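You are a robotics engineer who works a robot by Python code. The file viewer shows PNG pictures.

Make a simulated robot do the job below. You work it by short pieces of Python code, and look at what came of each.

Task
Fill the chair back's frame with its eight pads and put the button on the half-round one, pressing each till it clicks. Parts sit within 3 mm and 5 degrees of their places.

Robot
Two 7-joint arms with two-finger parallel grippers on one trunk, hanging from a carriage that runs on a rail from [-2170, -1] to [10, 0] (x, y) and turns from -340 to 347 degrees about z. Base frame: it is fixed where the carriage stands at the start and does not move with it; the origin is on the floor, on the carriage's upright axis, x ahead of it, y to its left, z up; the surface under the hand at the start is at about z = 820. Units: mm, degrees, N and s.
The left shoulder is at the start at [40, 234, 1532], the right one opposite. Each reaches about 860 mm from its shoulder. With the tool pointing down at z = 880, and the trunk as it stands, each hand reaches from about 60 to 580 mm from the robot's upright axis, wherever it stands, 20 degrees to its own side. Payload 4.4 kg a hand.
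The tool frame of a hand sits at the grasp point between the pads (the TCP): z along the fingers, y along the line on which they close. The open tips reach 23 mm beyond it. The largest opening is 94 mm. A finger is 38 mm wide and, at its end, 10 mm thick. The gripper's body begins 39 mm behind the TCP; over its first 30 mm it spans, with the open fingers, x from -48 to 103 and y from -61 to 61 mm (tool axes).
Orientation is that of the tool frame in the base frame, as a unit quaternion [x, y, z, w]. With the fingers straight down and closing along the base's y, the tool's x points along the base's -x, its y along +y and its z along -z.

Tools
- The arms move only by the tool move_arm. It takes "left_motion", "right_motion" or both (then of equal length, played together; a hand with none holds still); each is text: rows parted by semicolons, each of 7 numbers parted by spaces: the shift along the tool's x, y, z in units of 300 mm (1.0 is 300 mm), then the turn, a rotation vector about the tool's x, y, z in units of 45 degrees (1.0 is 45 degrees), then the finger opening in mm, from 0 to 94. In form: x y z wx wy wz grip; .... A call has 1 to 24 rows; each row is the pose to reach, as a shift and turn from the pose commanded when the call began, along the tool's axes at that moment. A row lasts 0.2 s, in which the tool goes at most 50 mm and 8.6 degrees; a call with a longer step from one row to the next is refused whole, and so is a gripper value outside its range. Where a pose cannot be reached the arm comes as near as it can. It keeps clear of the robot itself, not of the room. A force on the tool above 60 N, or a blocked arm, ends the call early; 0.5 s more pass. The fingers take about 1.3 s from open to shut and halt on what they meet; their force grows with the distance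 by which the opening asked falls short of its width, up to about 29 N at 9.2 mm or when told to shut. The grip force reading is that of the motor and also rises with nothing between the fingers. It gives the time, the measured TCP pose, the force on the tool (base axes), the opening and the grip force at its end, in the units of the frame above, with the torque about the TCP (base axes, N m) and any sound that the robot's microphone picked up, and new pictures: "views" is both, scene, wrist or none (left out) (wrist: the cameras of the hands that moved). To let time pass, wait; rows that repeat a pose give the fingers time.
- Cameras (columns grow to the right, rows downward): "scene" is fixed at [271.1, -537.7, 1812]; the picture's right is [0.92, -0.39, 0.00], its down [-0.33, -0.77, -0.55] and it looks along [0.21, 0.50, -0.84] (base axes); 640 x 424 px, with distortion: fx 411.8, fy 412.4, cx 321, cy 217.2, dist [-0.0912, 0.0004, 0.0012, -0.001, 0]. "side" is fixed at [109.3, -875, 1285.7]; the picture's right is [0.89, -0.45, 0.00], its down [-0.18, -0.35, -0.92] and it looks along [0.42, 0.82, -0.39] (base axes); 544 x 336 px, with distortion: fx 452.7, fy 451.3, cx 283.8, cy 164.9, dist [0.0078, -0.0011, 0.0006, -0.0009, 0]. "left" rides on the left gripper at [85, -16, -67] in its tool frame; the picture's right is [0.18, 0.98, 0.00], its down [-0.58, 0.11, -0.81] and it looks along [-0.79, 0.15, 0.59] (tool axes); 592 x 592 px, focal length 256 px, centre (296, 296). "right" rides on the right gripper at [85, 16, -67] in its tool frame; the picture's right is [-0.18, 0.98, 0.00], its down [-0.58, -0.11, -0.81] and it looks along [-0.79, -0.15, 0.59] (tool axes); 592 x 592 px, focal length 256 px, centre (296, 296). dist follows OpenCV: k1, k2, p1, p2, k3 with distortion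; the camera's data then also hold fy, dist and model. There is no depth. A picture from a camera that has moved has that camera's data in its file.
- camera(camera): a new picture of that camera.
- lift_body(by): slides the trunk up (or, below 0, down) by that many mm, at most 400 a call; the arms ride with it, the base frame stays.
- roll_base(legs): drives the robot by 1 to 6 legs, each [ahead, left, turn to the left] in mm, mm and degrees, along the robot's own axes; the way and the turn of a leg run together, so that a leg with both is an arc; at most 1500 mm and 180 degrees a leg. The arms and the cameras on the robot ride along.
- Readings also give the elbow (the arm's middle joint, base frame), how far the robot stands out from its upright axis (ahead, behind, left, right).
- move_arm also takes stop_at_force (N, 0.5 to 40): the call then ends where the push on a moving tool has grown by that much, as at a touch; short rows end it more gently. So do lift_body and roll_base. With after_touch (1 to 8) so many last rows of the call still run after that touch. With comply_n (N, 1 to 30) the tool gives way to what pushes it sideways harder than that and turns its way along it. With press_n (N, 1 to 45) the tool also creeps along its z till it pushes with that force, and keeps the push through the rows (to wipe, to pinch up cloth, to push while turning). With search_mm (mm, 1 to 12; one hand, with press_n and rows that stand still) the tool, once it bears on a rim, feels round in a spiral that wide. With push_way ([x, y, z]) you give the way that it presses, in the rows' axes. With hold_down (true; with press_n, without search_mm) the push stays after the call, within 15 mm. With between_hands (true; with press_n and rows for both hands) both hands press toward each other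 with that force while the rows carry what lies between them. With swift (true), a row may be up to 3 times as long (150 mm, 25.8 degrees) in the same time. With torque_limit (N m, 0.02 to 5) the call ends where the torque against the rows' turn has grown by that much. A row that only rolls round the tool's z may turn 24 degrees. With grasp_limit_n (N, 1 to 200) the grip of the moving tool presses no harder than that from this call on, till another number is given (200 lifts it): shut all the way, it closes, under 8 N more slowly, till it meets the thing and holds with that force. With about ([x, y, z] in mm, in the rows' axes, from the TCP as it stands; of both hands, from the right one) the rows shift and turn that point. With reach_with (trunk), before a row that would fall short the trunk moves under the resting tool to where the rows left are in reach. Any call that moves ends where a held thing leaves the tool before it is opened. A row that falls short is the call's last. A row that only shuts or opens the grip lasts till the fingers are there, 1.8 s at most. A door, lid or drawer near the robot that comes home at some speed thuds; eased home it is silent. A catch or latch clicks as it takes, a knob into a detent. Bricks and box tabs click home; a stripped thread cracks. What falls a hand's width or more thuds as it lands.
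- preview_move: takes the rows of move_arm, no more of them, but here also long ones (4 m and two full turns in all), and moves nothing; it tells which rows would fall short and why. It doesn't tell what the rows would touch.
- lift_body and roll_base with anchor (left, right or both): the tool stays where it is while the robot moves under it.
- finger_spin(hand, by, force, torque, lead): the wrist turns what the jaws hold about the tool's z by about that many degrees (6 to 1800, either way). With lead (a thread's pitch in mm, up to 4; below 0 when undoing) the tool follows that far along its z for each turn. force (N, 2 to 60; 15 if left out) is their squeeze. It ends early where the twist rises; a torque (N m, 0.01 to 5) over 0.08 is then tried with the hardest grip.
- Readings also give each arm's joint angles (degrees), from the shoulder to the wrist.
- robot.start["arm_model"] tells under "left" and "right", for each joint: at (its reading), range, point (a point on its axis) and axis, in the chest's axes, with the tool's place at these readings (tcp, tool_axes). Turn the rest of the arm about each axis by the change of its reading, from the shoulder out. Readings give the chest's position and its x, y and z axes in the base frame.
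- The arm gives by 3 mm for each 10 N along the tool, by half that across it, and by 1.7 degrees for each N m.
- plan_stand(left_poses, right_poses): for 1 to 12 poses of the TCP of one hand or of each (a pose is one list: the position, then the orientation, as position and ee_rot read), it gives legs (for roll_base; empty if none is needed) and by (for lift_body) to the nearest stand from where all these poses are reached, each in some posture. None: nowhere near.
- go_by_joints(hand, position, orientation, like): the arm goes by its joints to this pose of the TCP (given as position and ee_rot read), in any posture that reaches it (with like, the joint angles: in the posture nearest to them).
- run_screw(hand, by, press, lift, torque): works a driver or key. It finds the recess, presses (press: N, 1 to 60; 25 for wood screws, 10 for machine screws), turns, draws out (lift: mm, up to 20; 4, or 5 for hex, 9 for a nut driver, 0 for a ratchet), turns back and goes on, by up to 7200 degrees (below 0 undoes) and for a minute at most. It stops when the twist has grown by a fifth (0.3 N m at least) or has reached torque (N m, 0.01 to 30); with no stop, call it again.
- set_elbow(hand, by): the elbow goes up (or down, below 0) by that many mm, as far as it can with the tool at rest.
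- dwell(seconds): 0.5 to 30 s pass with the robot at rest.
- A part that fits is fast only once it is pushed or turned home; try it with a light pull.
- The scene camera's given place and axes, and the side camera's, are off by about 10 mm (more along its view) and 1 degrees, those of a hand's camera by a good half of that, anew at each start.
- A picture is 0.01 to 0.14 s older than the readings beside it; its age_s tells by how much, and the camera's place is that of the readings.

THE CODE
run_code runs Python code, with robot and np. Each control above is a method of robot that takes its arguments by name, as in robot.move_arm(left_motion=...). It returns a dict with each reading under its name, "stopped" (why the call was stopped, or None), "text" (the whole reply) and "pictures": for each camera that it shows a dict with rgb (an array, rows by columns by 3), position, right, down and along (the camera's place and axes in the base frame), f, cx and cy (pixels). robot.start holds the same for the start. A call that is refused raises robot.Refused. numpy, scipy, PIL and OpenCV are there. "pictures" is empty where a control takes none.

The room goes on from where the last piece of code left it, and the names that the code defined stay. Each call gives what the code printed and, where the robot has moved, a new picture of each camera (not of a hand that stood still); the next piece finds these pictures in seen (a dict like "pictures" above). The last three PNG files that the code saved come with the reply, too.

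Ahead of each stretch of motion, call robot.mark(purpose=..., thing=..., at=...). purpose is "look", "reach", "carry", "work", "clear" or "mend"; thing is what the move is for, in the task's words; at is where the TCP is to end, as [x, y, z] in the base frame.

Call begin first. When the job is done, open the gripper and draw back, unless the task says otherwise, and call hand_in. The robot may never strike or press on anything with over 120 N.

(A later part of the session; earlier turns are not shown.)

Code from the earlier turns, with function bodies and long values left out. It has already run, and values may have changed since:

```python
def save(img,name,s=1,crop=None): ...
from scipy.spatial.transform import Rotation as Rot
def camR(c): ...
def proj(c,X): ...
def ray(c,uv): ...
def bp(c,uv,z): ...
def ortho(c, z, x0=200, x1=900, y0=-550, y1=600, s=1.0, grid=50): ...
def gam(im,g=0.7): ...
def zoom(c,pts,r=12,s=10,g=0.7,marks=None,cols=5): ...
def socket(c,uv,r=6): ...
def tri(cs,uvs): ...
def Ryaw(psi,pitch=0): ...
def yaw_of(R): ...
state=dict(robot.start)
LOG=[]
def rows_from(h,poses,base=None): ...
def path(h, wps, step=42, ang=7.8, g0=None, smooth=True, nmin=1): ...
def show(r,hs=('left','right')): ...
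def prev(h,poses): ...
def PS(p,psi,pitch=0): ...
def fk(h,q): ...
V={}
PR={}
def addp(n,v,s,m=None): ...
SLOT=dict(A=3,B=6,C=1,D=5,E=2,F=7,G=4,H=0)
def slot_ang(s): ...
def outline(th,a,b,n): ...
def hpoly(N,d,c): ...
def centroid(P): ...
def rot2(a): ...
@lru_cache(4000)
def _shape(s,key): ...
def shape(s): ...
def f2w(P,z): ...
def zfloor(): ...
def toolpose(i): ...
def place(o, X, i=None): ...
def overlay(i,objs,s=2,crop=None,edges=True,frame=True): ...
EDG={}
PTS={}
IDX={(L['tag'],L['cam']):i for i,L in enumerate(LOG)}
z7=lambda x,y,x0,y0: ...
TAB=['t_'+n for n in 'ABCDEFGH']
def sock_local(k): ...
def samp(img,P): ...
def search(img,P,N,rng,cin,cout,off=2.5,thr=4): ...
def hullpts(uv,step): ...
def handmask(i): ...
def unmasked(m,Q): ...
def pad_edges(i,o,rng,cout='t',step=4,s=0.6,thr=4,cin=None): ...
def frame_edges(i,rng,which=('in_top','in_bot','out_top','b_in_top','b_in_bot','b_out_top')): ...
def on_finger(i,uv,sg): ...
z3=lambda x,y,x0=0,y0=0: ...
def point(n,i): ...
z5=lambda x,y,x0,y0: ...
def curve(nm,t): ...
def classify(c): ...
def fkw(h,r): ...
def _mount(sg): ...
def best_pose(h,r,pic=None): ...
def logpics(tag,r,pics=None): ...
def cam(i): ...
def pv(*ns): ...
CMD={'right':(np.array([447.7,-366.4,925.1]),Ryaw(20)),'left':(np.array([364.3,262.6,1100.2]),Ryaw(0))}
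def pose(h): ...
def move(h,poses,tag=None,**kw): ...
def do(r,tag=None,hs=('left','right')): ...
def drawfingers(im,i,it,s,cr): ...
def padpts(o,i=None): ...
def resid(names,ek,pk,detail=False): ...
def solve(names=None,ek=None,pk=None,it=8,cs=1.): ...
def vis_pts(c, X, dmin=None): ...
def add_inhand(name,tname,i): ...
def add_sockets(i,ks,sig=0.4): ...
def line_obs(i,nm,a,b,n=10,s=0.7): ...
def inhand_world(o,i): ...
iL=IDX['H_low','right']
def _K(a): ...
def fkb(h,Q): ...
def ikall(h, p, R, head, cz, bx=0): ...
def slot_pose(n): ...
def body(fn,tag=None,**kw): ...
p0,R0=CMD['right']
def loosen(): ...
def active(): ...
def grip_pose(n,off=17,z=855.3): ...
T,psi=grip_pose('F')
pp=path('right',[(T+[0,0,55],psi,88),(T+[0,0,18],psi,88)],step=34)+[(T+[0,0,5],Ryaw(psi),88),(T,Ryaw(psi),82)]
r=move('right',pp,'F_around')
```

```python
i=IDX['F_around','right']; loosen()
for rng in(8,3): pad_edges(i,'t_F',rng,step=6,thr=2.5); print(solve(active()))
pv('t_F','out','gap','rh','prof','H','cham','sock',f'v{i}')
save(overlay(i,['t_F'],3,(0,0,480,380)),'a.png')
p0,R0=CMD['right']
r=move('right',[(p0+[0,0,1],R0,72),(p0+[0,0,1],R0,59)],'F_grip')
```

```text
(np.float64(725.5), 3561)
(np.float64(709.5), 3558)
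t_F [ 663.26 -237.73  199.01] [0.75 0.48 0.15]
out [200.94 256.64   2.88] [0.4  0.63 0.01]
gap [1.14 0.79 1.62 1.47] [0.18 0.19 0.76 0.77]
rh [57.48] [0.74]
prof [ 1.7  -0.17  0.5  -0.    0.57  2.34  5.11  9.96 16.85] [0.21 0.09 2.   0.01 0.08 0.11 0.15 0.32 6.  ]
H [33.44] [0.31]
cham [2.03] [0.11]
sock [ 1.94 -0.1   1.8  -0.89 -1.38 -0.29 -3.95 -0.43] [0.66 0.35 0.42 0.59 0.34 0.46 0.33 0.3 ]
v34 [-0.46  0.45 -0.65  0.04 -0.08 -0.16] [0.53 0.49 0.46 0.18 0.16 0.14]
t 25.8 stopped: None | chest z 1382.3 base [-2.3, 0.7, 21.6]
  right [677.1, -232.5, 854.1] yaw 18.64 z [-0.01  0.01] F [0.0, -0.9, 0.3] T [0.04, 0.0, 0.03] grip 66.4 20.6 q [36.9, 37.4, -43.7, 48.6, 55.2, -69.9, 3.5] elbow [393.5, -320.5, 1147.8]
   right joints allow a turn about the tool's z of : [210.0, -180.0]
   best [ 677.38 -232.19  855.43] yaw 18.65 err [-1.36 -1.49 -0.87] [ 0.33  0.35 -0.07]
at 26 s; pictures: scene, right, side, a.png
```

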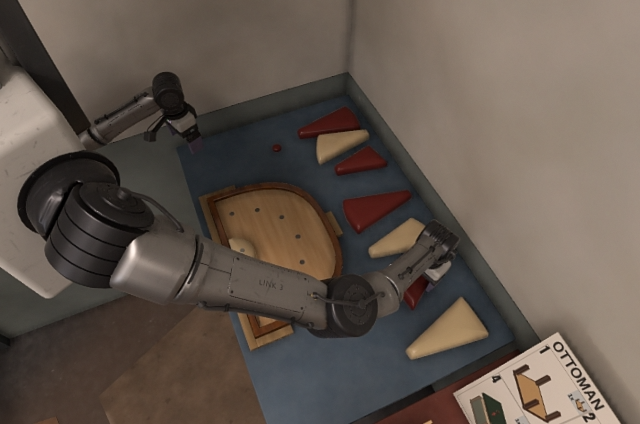

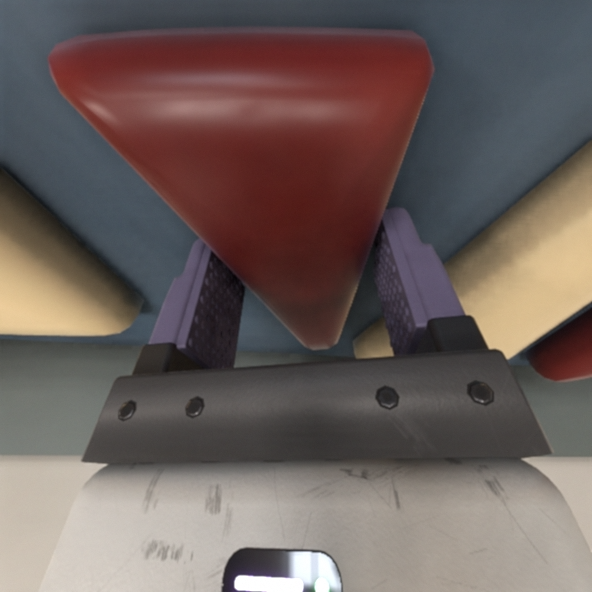

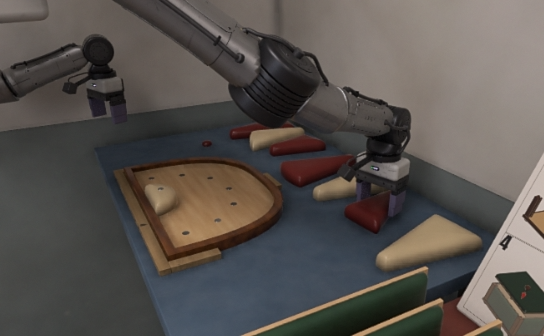

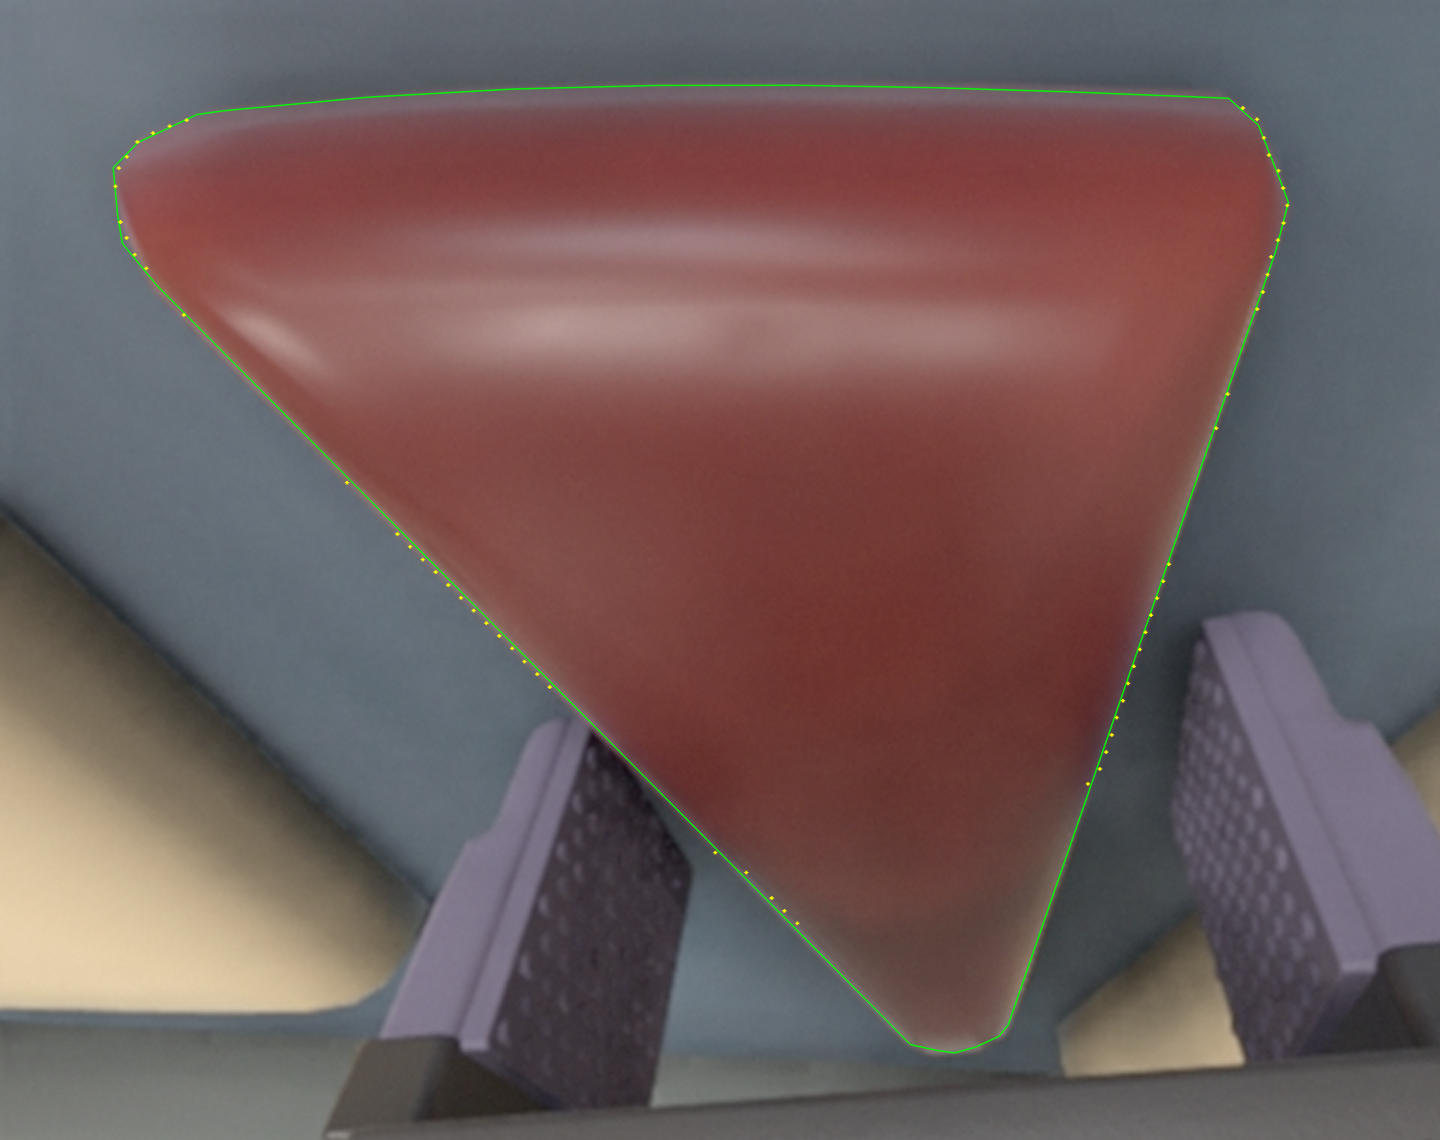

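```python
def classify(c):
    r,g,b=c[...,0]+1,c[...,1]+1,c[...,2]+1
    out=np.full(r.shape,'?',dtype='U1'); hue=(g-b)/np.maximum(r-b,1)
    out[(b>r*0.97)&(g>=r*0.99)]='t'
    out[(r>b*1.12)&(g/r>0.70)&(hue>0.3)]='c'
    out[(g/r<=0.72)&(hue>0.2)]='w'
    out[((g/r<=0.75)&(hue<=0.2)&(r>b*1.2))|((g/r>0.72)&(g/r<0.92)&(hue<=0.3)&(r>b*1.02))]='r'
    return out
iG=IDX['F_grip','right']; add_inhand('h_F','t_F',iG)
for rng in(14,5,2.5): pad_edges(iG,'h_F',rng,step=6,thr=2); print(solve(['h_F'],[(iG,'h_F')],[],it=20,cs=rng/2.5))
pv('h_F')
def target_for(n,hname,dr=0.,dt=0.):
    w=slot_pose(n); v=V[hname]; psi=w[2]-v[3]
    xy=w[:2]+rot2(w[2])@[dr,dt]-rot2(psi)@v[:2]
    return np.r_[xy,zfloor()-v[2]],(psi+180)%360-180
T,psi2=target_for('F','h_F'); print(T,psi2)
robot.mark(purpose='carry',thing='short red pad (right end)',at=T.round().tolist())
p0,R0=CMD['right']
pp=path('right',[(p0+[0,0,20],psi,59),(p0+[-30,8,66],psi+4,59),(T+[30,-12,56],psi2-3,59),(T+[1,-3,32],psi2,59)],step=36,ang=7.5)
prev('right',pp)
r=move('right',pp,'F_over')
save(overlay(iG,['h_F'],2,(0,0,480,380)),'a.png')
save(overlay(IDX['F_over','right'],['h_F'],2,(0,0,592,420)),'b.png')
```

```text
(np.float64(149.3), 146)
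(np.float64(76.7), 147)
(np.float64(39.3), 139)
h_F [ -15.56   -0.96  -33.65 -179.45    0.25    0.08] [0.03 0.09 0.22 0.06 0.19 0.56]
[ 284.83 -122.21  865.89] 102.33056622434151
every row is in reach
t 29.1 stopped: None | chest z 1382.1 base [-2.3, 0.7, 21.6]
  right [283.0, -125.5, 896.9] yaw 102.02 z [0.   0.01] F [-0.1, 0.1, -0.5] T [0.02, 0.03, -0.02] grip 66.4 20.8 q [10.5, 53.1, -68.3, 127.6, 27.9, -80.2, -9.8] elbow [283.1, -445.6, 1142.7]
   right joints allow a turn about the tool's z of : [260.0, -210.0]
   best [ 283.08 -125.72  897.83] yaw 102.06 err [-2.76 -0.51 -0.06] [ 0.37  0.02 -0.27]
at 29 s; pictures: scene, right, side, a.png, b.png
```

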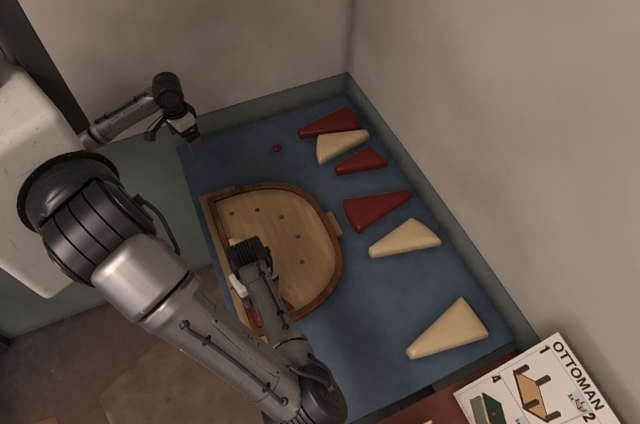

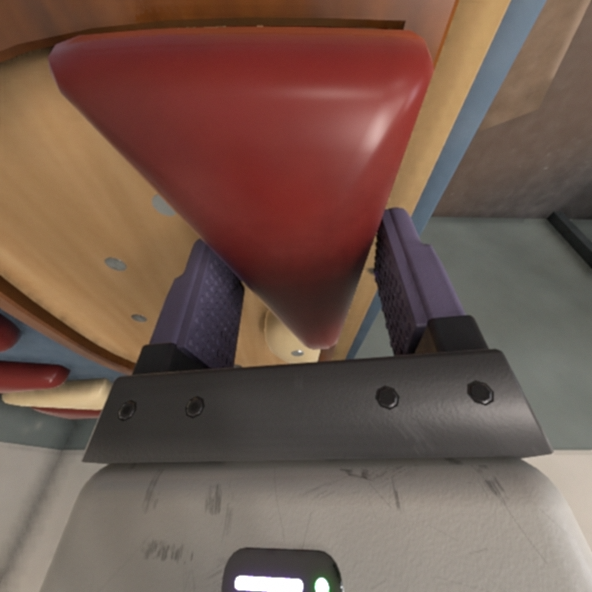

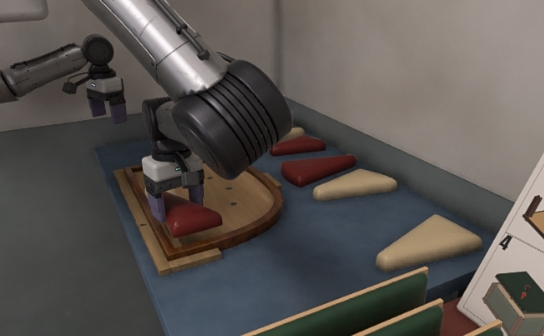

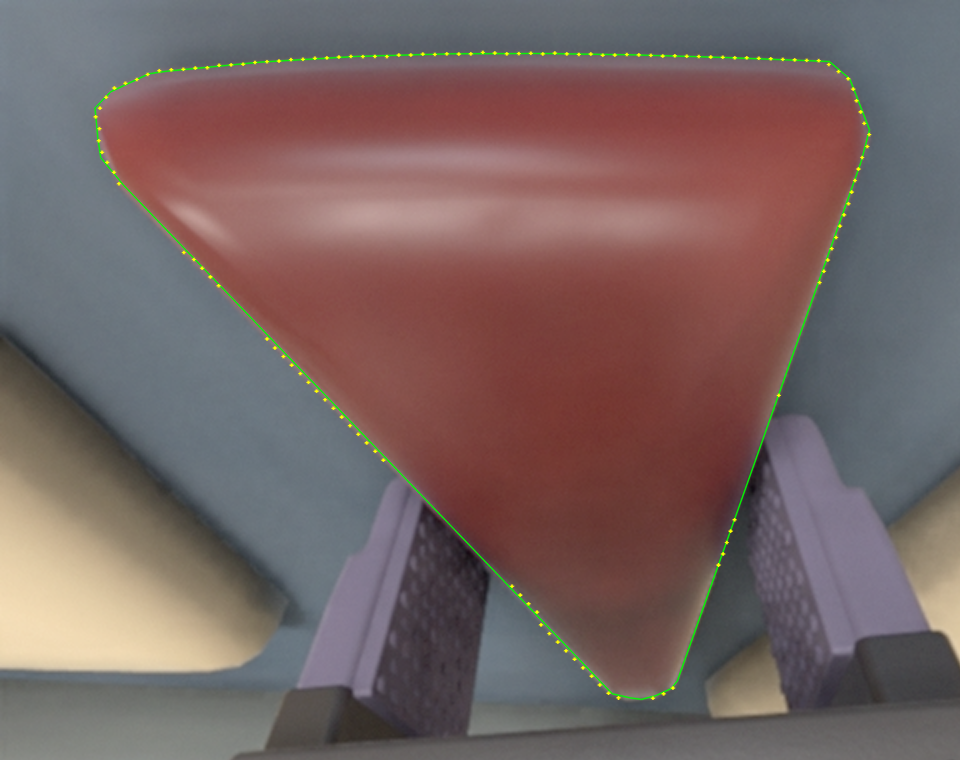

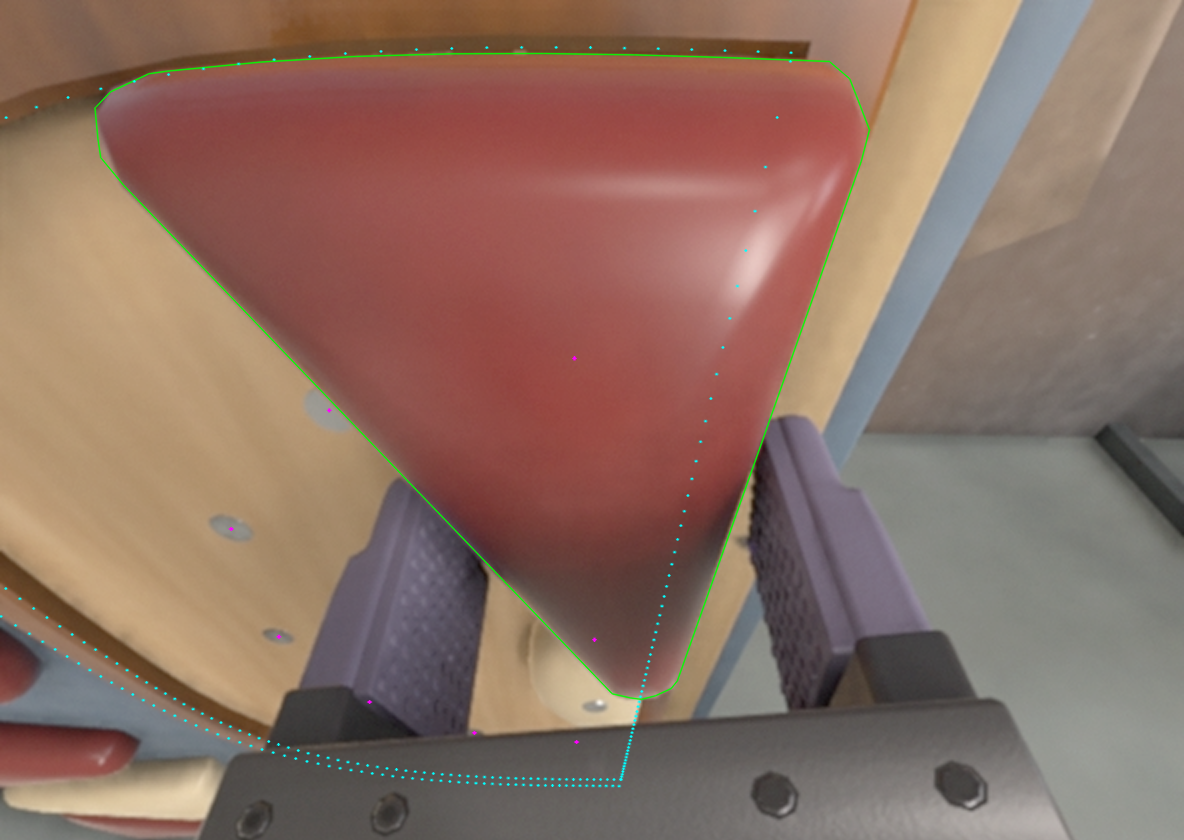

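```python
addp('rc',3.5,1.5)
def curve(nm,t):
    z=zfloor()+(0 if nm.endswith('bot') else V['hr'][0]); w=V['rimw'][0] if 'out' in nm else V['rc'][0] if nm.endswith('ch') else 0
    if nm.startswith('b_'): return f2w(np.c_[np.full(len(t),-w-V['bo'][0]),t],z)
    P,N=outline(np.radians(t),*V['out']); return f2w(P+w*N,z)
def pts_obs(i,nm,uv,s=0.8):
    c=cam(i); uv=np.array(uv); t=np.linspace(-220,220,881) if nm[0]=='b' else np.linspace(-90,90,1801); P=proj(c,curve(nm,t))
    j=np.clip(np.linalg.norm(P[None]-uv[:,None],axis=2).argmin(1),1,len(t)-2); d=P[j+1]-P[j-1]
    EDG[(i,nm)]=dict(uv=uv,n=np.c_[d[:,1],-d[:,0]]/np.linalg.norm(d,axis=1,keepdims=True),t=t[j],s=s,w=0.7)
z2=lambda x,y,x0=0,y0=0:np.array([x0+(x+.5)/2-.5,y0+(y+.5)/2-.5])
line_obs(IDX['H_over','right'],'b_in_ch',z3(1087,5),z3(1084,300),4); line_obs(iL,'b_in_ch',z3(1136,5),z3(1118,600),5)
iO=IDX['F_over','right']; loosen(); add_sockets(iO,[5]); PTS[(iO,'s4')]=(z2(278,635.5),.5); frame_edges(iO,3,('in_bot','out_top'))
pts_obs(iO,'in_ch',[z2(805,42),z2(700,38.5),z2(560,36),z2(400,37.5),z2(250,47),z2(100,73)],1.); pts_obs(iO,'b_in_ch',[z2(810,44),z2(807,57)]); line_obs(iO,'b_out_top',z2(918,3),z2(874,120),4)
addp('f_H',slot_pose('H'),[3,3,2]); PTS[(iO,'sH:f_H')]=(z2(594.5,706),.6)
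print(solve(active())); pv('frame','bo','rc','rimw','out','gap','sock','h_F','f_H',f'v{iO}')
def correct(h,n,hname,i,dr=0.,dt=0.):
    # commanded TCP pose that would put the held pad on the floor at its place
    c,a,tl=inhand_world(hname,i); w=slot_pose(n); p,R=toolpose(i); da=(w[2]-a+180)%360-180
    tg=np.r_[w[:2]+rot2(w[2])@[dr,dt],zfloor()]
    pn=tg+np.r_[rot2(da)@(p-c)[:2],(p-c)[2]]
    print('pad off (radial, tangential)',(c[:2]-w[:2])@rot2(w[2]),'height %.1f'%(c[2]-zfloor()),'yaw off %.2f'%-da,'tilt',tl)
    return CMD[h][0]+pn-p,yaw_of(CMD[h][1])+da
T,psi=correct('right','F','h_F',iO); print(T,psi)
r=move('right',[(T+[0,0,dz],Ryaw(psi),59) for dz in(22,13,7,5)],'F_low')
i=IDX['F_low','right']; print(correct('right','F','h_F',i))
save(overlay(i,['h_F','f_H'],2,(0,0,592,420)),'b.png')
```

```text
sock 5 [115.12 263.97] [115.15 263.72]
(np.float64(762.3), 3765)
frame [255.26   4.65   0.01] [0.71 0.48 0.08]
bo [0.23] [0.58]
rc [2.96] [0.19]
rimw [18.09] [0.18]
out [200.9  256.64   2.88] [0.38 0.62 0.01]
gap [1.16 0.75 1.63 1.42] [0.17 0.18 0.76 0.77]
sock [ 1.97 -0.16  1.79 -0.87 -1.43 -0.28 -4.02 -0.37] [0.65 0.34 0.42 0.58 0.33 0.45 0.32 0.29]
h_F [ -15.54   -0.97  -33.66 -179.48    0.31    0.32] [0.44 0.14 0.44 0.12 0.2  0.61]
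f_H [279.62   7.08   0.04] [0.78 1.64 2.  ]
v40 [-0.35 -0.5   0.58 -0.11  0.07  0.06] [0.51 0.62 0.52 0.13 0.13 0.12]
pad off (radial, tangential) [ 3.27 -3.02] height 32.5 yaw off -0.23 tilt [-0.58  0.29]
[ 287.99 -121.37  865.4 ] 102.56037310211065
t 30.5 stopped: None | chest z 1382.0 base [-2.3, 0.7, 21.6]
  right [285.7, -122.8, 870.1] yaw 102.50 z [-0.    0.01] F [-0.7, 0.4, -0.5] T [0.01, 0.02, -0.03] grip 66.4 20.9 q [10.2, 51.0, -69.0, 122.5, 26.9, -77.2, -11.5] elbow [275.4, -434.8, 1130.1]
   right joints allow a turn about the tool's z of : [260.0, -210.0]
   best [ 285.9  -122.27  870.34] yaw 102.47 err [-2.09 -0.91 -0.06] [ 0.34  0.17 -0.09]
pad off (radial, tangential) [0.07 1.01] height 4.4 yaw off 0.12 tilt [-0.68  0.23]
(array([ 287.02, -121.51,  866.01]), np.float64(102.44221274969772))
at 30 s; pictures: scene, right, side, b.png
```

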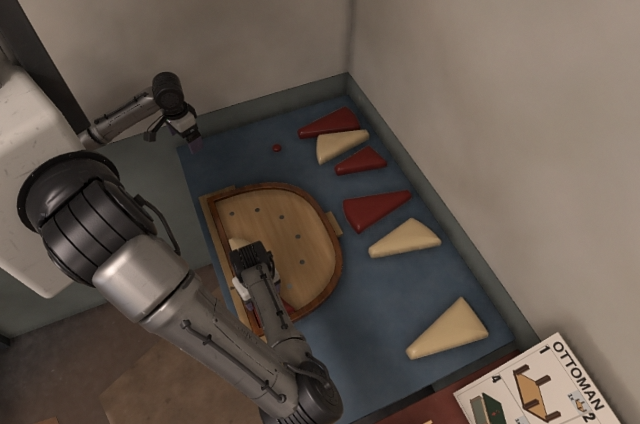

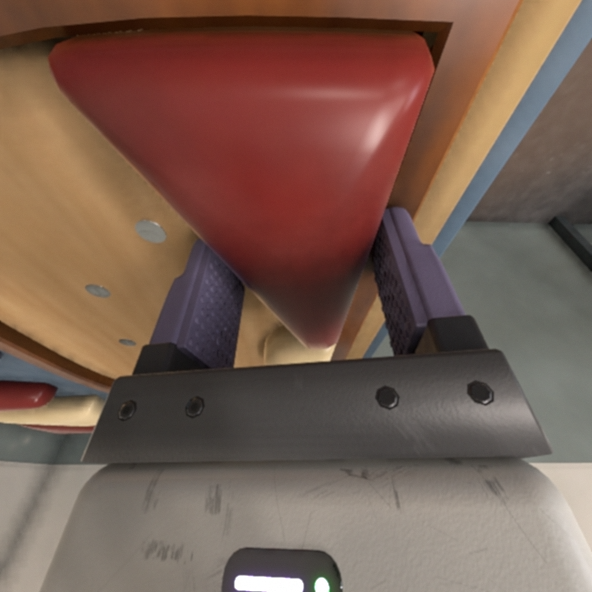

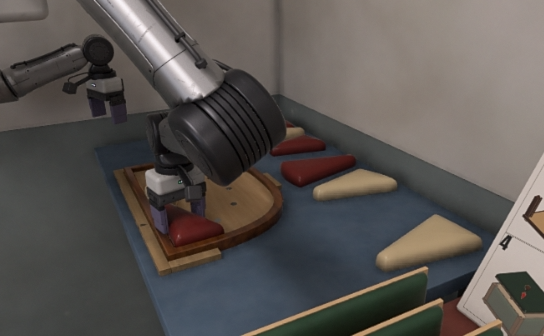

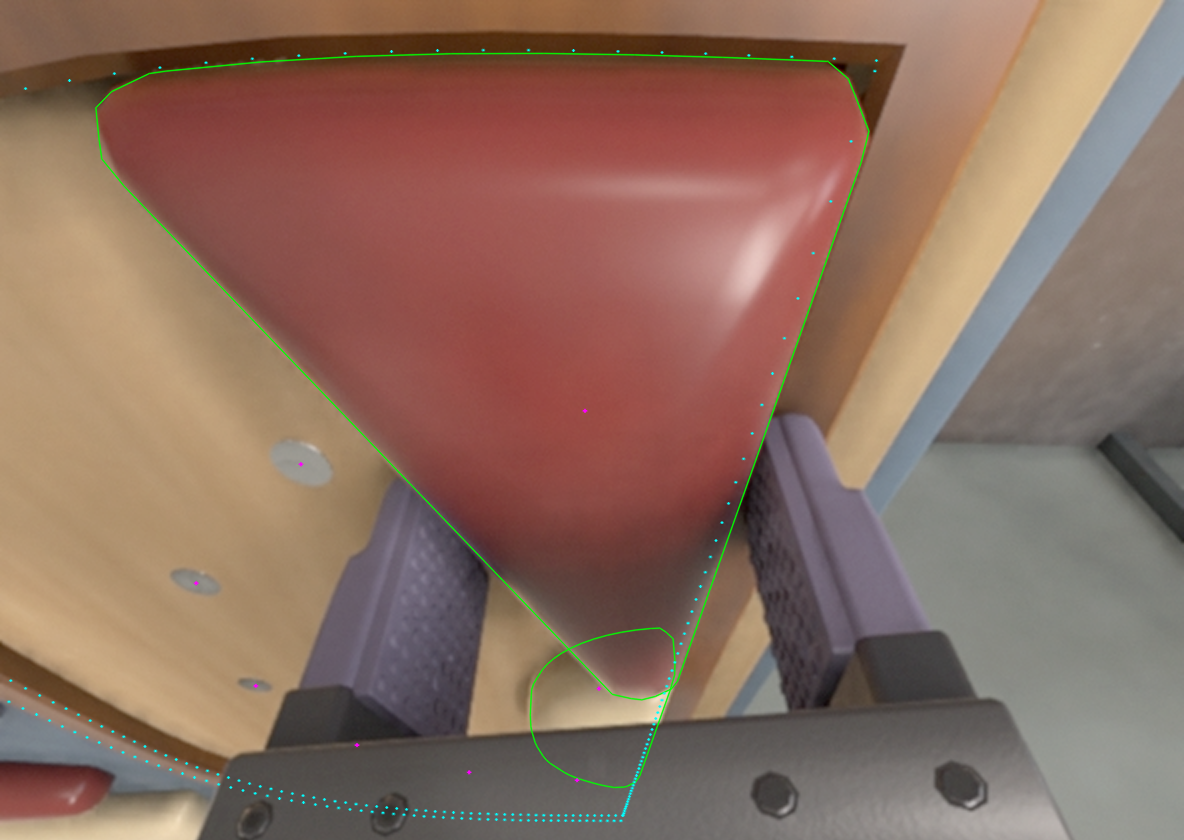

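```python
iL2=IDX['F_low','right']; loosen(); add_sockets(iL2,[5,6]); PTS[(iL2,'s4')]=(z2(254.5,685),.5); frame_edges(iL2,3,('in_bot','out_top'))
pts_obs(iL2,'in_ch',[z2(900,44),z2(740,37),z2(560,32),z2(370,33),z2(200,47),z2(50,66)],1.); pts_obs(iL2,'b_in_ch',[z2(905,47),z2(880,115)]); line_obs(iL2,'b_out_top',z2(1047,3),z2(835,420),5)
print(solve(active())); T,psi=correct('right','F','h_F',iL2); print(T,psi)
robot.mark(purpose='work',thing='short red pad (right end)',at=T.round().tolist())
r=move('right',[(T+[0,0,dz],Ryaw(psi),59) for dz in(1.5,-1,-3)],'F_press')
print(correct('right','F','h_F',IDX['F_press','right']))
```

```text
sock 5 [ 97.58 291.13] [ 97.43 290.59]
sock 6 [149.97 231.62] [150.18 230.97]
(np.float64(770.4), 3809)
pad off (radial, tangential) [0.58 0.62] height 5.2 yaw off 0.28 tilt [-0.66  0.19]
[ 287.33 -120.91  865.17] 102.27819831520861
t 31.2 stopped: None | chest z 1382.3 base [-2.3, 0.7, 21.6]
  right [285.0, -120.8, 865.9] yaw 102.50 z [-0.01 -0.  ] F [-2.9, -1.7, 14.9] T [-0.34, 0.17, -0.01] grip 66.4 20.2 q [10.3, 50.4, -69.2, 121.8, 26.9, -77.5, -11.6] elbow [275.1, -433.1, 1127.9]
   right joints allow a turn about the tool's z of : [260.0, -210.0]
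   heard : snap
   best [ 285.29 -121.5   867.09] yaw 102.48 err [-2.04 -0.59  4.92] [-0.12  0.38  0.2 ]
pad off (radial, tangential) [-0.41  0.29] height 1.4 yaw off 0.17 tilt [-0.32 -0.  ]
(array([ 287.18, -121.37,  860.75]), np.float64(102.10710018530261))
at 31 s; pictures: scene, side
```

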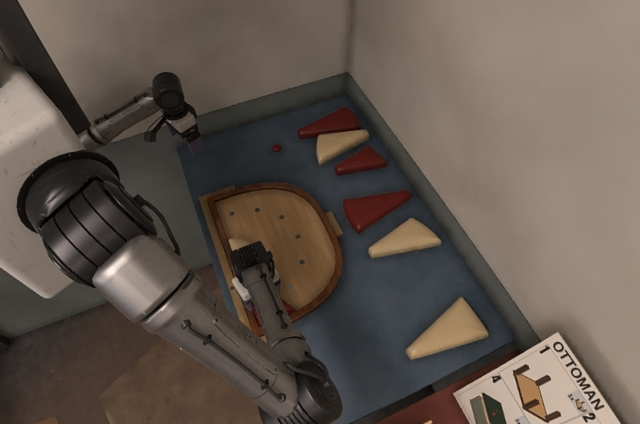

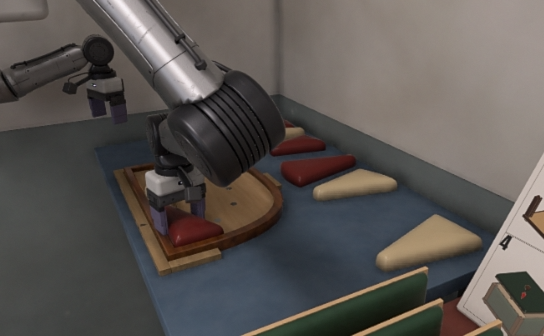

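```python
def pull(h,g,dz=1.8):
    p,_,_,_=best_pose(h,state); p0,R0=CMD[h]; F=np.array(state[h+'_wrist_force'])
    z=p0[2]+max(F[2],0)*0.3+dz
    r=move(h,[(np.r_[p0[:2],z],R0,g)]); p1,_,_,_=best_pose(h,r)
    print('pull',r[h+'_wrist_force'][2],'rise %.1f'%(p1[2]-p[2])); return r[h+'_wrist_force'][2]<-2.5
ok=pull('right',59)
if ok:
    T,psi=grip_pose('G',24,853); p0,R0=CMD['right']; y0=yaw_of(R0)
    robot.mark(purpose='clear',thing='short red pad (right end)',at=(p0+[0,0,45]).round().tolist())
    move('right',[(p0,R0,78)])
    robot.mark(purpose='reach',thing='long cream pad (centre)',at=T.round().tolist())
    pp=path('right',[(p0+[0,0,25],y0,80),(p0+[25,-15,62],y0-5,88),(T+[-20,10,68],psi+2,94),(T+[0,0,40],psi,94),(T+[0,0,16],psi,94)],step=38,g0=78)+[(T+[0,0,4],Ryaw(psi),94),(T,Ryaw(psi),94)]
    prev('right',pp); r=move('right',pp,'G_around')
```

```text
t 31.7 stopped: None | chest z 1381.7 base [-2.2, 0.7, 21.6]
  right [285.0, -120.9, 866.0] yaw 102.50 z [-0.01  0.  ] F [0.1, -1.0, -2.4] T [-0.03, 0.15, -0.05] grip 66.4 21.0 q [10.2, 50.6, -69.1, 122.0, 27.0, -77.2, -11.6] elbow [279.3, -433.2, 1126.1]
   right joints allow a turn about the tool's z of : [260.0, -210.0]
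   best [ 285.21 -121.08  866.67] yaw 102.47 err [-2.12 -0.17 -1.77] [0.16 0.38 0.19]
pull -2.4 rise 0.1
at 32 s; pictures: scene, side
```

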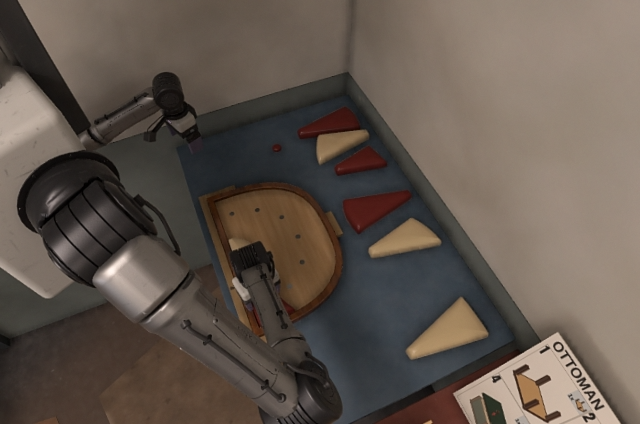

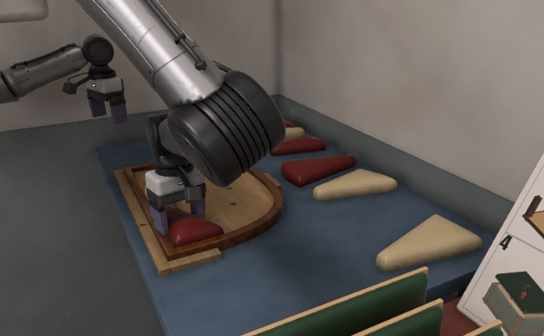

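```python
T,psi=grip_pose('G',24,853); p0,R0=CMD['right']; y0=yaw_of(R0)
robot.mark(purpose='clear',thing='short red pad (right end)',at=(p0+[0,0,45]).round().tolist())
move('right',[(p0,R0,78)])
robot.mark(purpose='reach',thing='long cream pad (centre)',at=T.round().tolist())
pp=path('right',[(p0+[0,0,25],y0,80),(p0+[25,-15,62],y0-5,88),(T+[-20,10,68],psi+2,94),(T+[0,0,40],psi,94),(T+[0,0,16],psi,94)],step=38,g0=78)+[(T+[0,0,4],Ryaw(psi),94),(T,Ryaw(psi),94)]
print([(np.round(p[0]).tolist(),round(yaw_of(p[1]),1)) for p in pp])
prev('right',pp); r=move('right',pp,'G_around')
```

```text
t 32.5 stopped: None | chest z 1382.0 base [-2.3, 0.7, 21.6]
  right [285.7, -121.1, 868.9] yaw 102.50 z [-0.01  0.  ] F [-0.1, -0.2, -0.8] T [0.02, 0.01, -0.01] grip 78.4 0.0 q [10.3, 50.6, -69.1, 122.1, 27.1, -77.3, -11.7] elbow [277.7, -433.4, 1129.5]
   left_mean force : [-0.13, -0.1, -0.28]
   right_mean force : [-0.24, -1.25, -0.99]
   right joints allow a turn about the tool's z of : [260.0, -210.0]
   best [ 285.74 -120.83  868.67] yaw 102.53 err [-1.59  0.09  0.23] [0.21 0.43 0.25]
[([296.0, -126.0, 901.0], np.float64(100.6)), ([313.0, -137.0, 924.0], np.float64(96.6)), ([337.0, -155.0, 930.0], np.float64(90.0)), ([363.0, -175.0, 929.0], np.float64(82.7)), ([388.0, -194.0, 928.0], np.float64(75.3)), ([414.0, -214.0, 927.0], np.float64(68.0)), ([439.0, -233.0, 927.0], np.float64(60.6)), ([465.0, -253.0, 926.0], np.float64(53.3)), ([490.0, -272.0, 925.0], np.float64(45.9)), ([516.0, -292.0, 924.0], np.float64(38.6)), ([541.0, -311.0, 924.0], np.float64(31.2)), ([566.0, -331.0, 923.0], np.float64(23.9)), ([592.0, -350.0, 922.0], np.float64(16.5)), ([617.0, -368.0, 918.0], np.float64(9.9)), ([636.0, -381.0, 899.0], np.float64(6.0)), ([646.0, -386.0, 869.0], np.float64(4.7)), ([646.0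, -386.0, 857.0], np.float64(4.7)), ([646.0, -386.0, 853.0], np.float64(4.7))]
every row is in reach
t 36.5 stopped: None | chest z 1382.3 base [-2.3, 0.8, 21.6]
  right [644.9, -386.4, 851.5] yaw 4.70 z [-0.  0.] F [0.1, -0.4, 0.2] T [0.0, 0.03, -0.03] grip 94.1 0.0 q [28.6, 50.3, -42.0, 48.3, 67.0, -63.8, 4.6] elbow [359.3, -407.7, 1171.0]
   right joints allow a turn about the tool's z of : [170.0, -180.0]
   best [ 644.77 -387.03  852.08] yaw 4.61 err [-0.99 -1.11 -0.92] [ 0.25  0.2  -0.12]
at 37 s; pictures: scene, right, side
```

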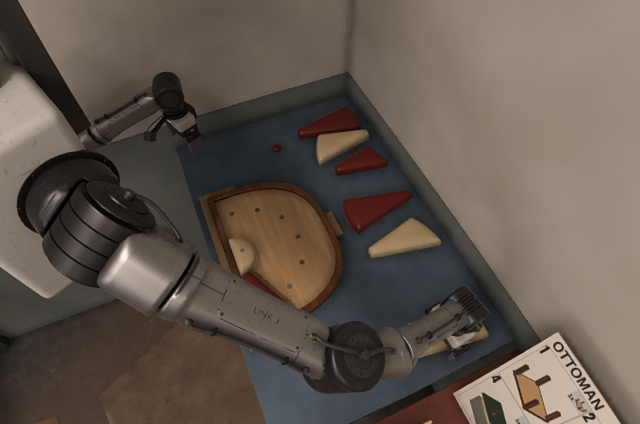

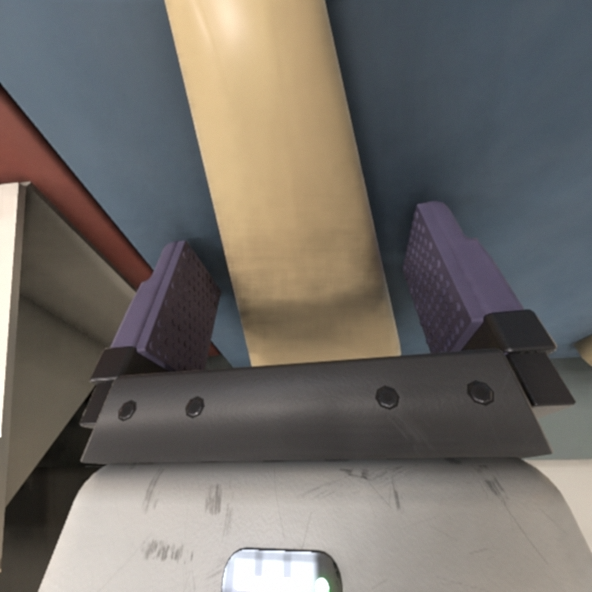

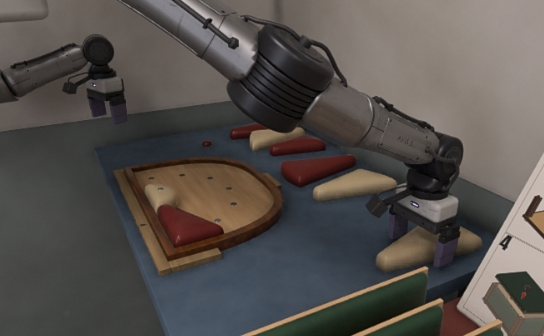

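```python
def grip_and_fit(h,n,g,shift=(0,0,0)):
    i=IDX[n+'_around',h]; loosen()
    for rng in(8,3):
        pad_edges(i,'t_'+n,rng,step=6,thr=2); solve(['t_'+n,f'v{i}'],[k for k in EDG if k[1]=='t_'+n],[],it=15,cs=rng/3)
    pv('t_'+n,f'v{i}')
    p0,R0=CMD[h]; r=move(h,[(p0+shift,R0,g)],n+'_grip')
    iG=IDX[n+'_grip',h]; loosen(); V[f'v{iG}']=V[f'v{i}'].copy(); add_inhand('h_'+n,'t_'+n,iG); PR['h_'+n][1][:]=[1.,3,.5,3,.4,.7]; pv('h_'+n)
    for rng in(14,5,2.5): pad_edges(iG,'h_'+n,rng,step=6,thr=2); s=solve(['h_'+n],[(iG,'h_'+n)],[],it=20,cs=rng/2.5)
    print(s); pv('h_'+n); return r,iG
r,iG=grip_and_fit('right','G',71)
save(overlay(iG,['h_G'],2,(0,0,592,400),frame=False),'a.png')
if 74<r['right_grip_width']<82 and r['right_grip_force']>10:
    T,psi2=target_for('G','h_G'); print(T,psi2)
    robot.mark(purpose='carry',thing='long cream pad (centre)',at=T.round().tolist())
    p0,R0=CMD['right']
    pp=path('right',[(p0+[0,0,25],psi,71),(p0+[-18,25,66],psi,71),(T+[18,-28,60],psi2,71),(T+[4,0.5,30],psi2,71)],step=38,ang=7.5)
    prev('right',pp); r=move('right',pp,'G_over')
    iO=IDX['G_over','right']; print(correct('right','G','h_G',iO))
    save(overlay(iO,['h_G'],2,(0,0,592,420)),'b.png')
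```

```text
t_G [ 669.69 -383.93    4.74] [0.19 0.11 0.06]
v49 [ 0.04 -0.11  0.07 -0.    0.    0.  ] [0.86 0.23 0.9  0.18 0.18 0.13]
t 37.5 stopped: None | chest z 1382.3 base [-2.3, 0.7, 21.6]
  right [645.0, -386.3, 851.6] yaw 4.70 z [-0.  0.] F [0.0, 0.4, -1.1] T [-0.01, -0.03, -0.05] grip 75.9 13.8 q [28.6, 50.3, -42.0, 48.4, 67.0, -63.8, 4.6] elbow [358.1, -402.4, 1170.0]
   left_mean force : [-0.18, 0.16, -0.05]
   right_mean force : [-0.15, 0.33, -0.36]
   right joints allow a turn about the tool's z of : [170.0, -180.0]
   best [ 644.9  -386.76  852.19] yaw 4.64 err [-0.86 -0.84 -0.81] [ 0.25  0.18 -0.09]
h_G [ 25.     0.79 -31.43   0.1   -0.16  -0.26] None
(np.float64(40.1), 64)
h_G [ 24.99   2.02 -31.43   0.93  -0.16  -0.26] [1.   0.1  0.5  0.18 0.4  0.7 ]
[408.66   3.16 863.45] -0.9467055394340775
every row is in reach
t 40.8 stopped: None | chest z 1382.2 base [-2.3, 0.7, 21.6]
  right [410.1, 3.0, 894.3] yaw -0.69 z [-0.  0.] F [0.2, -0.7, -1.1] T [0.03, 0.01, 0.01] grip 76.0 14.0 q [21.9, 31.0, -56.2, 104.3, 35.3, -90.7, 77.3] elbow [317.4, -309.5, 1077.0]
   right joints allow a turn about the tool's z of : [140.0, -290.0]
   best [410.92   2.82 894.84] yaw -0.75 err [-1.74 -0.84  1.4 ] [0.05 0.1  0.2 ]
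pad off (radial, tangential) [ 2.2  -0.23] height 31.4 yaw off 0.20 tilt [ 0.07 -0.21]
(array([410.46,   3.97, 862.09]), np.float64(-1.1448559071597804))
at 41 s; pictures: scene, right, side, a.png, b.png
```

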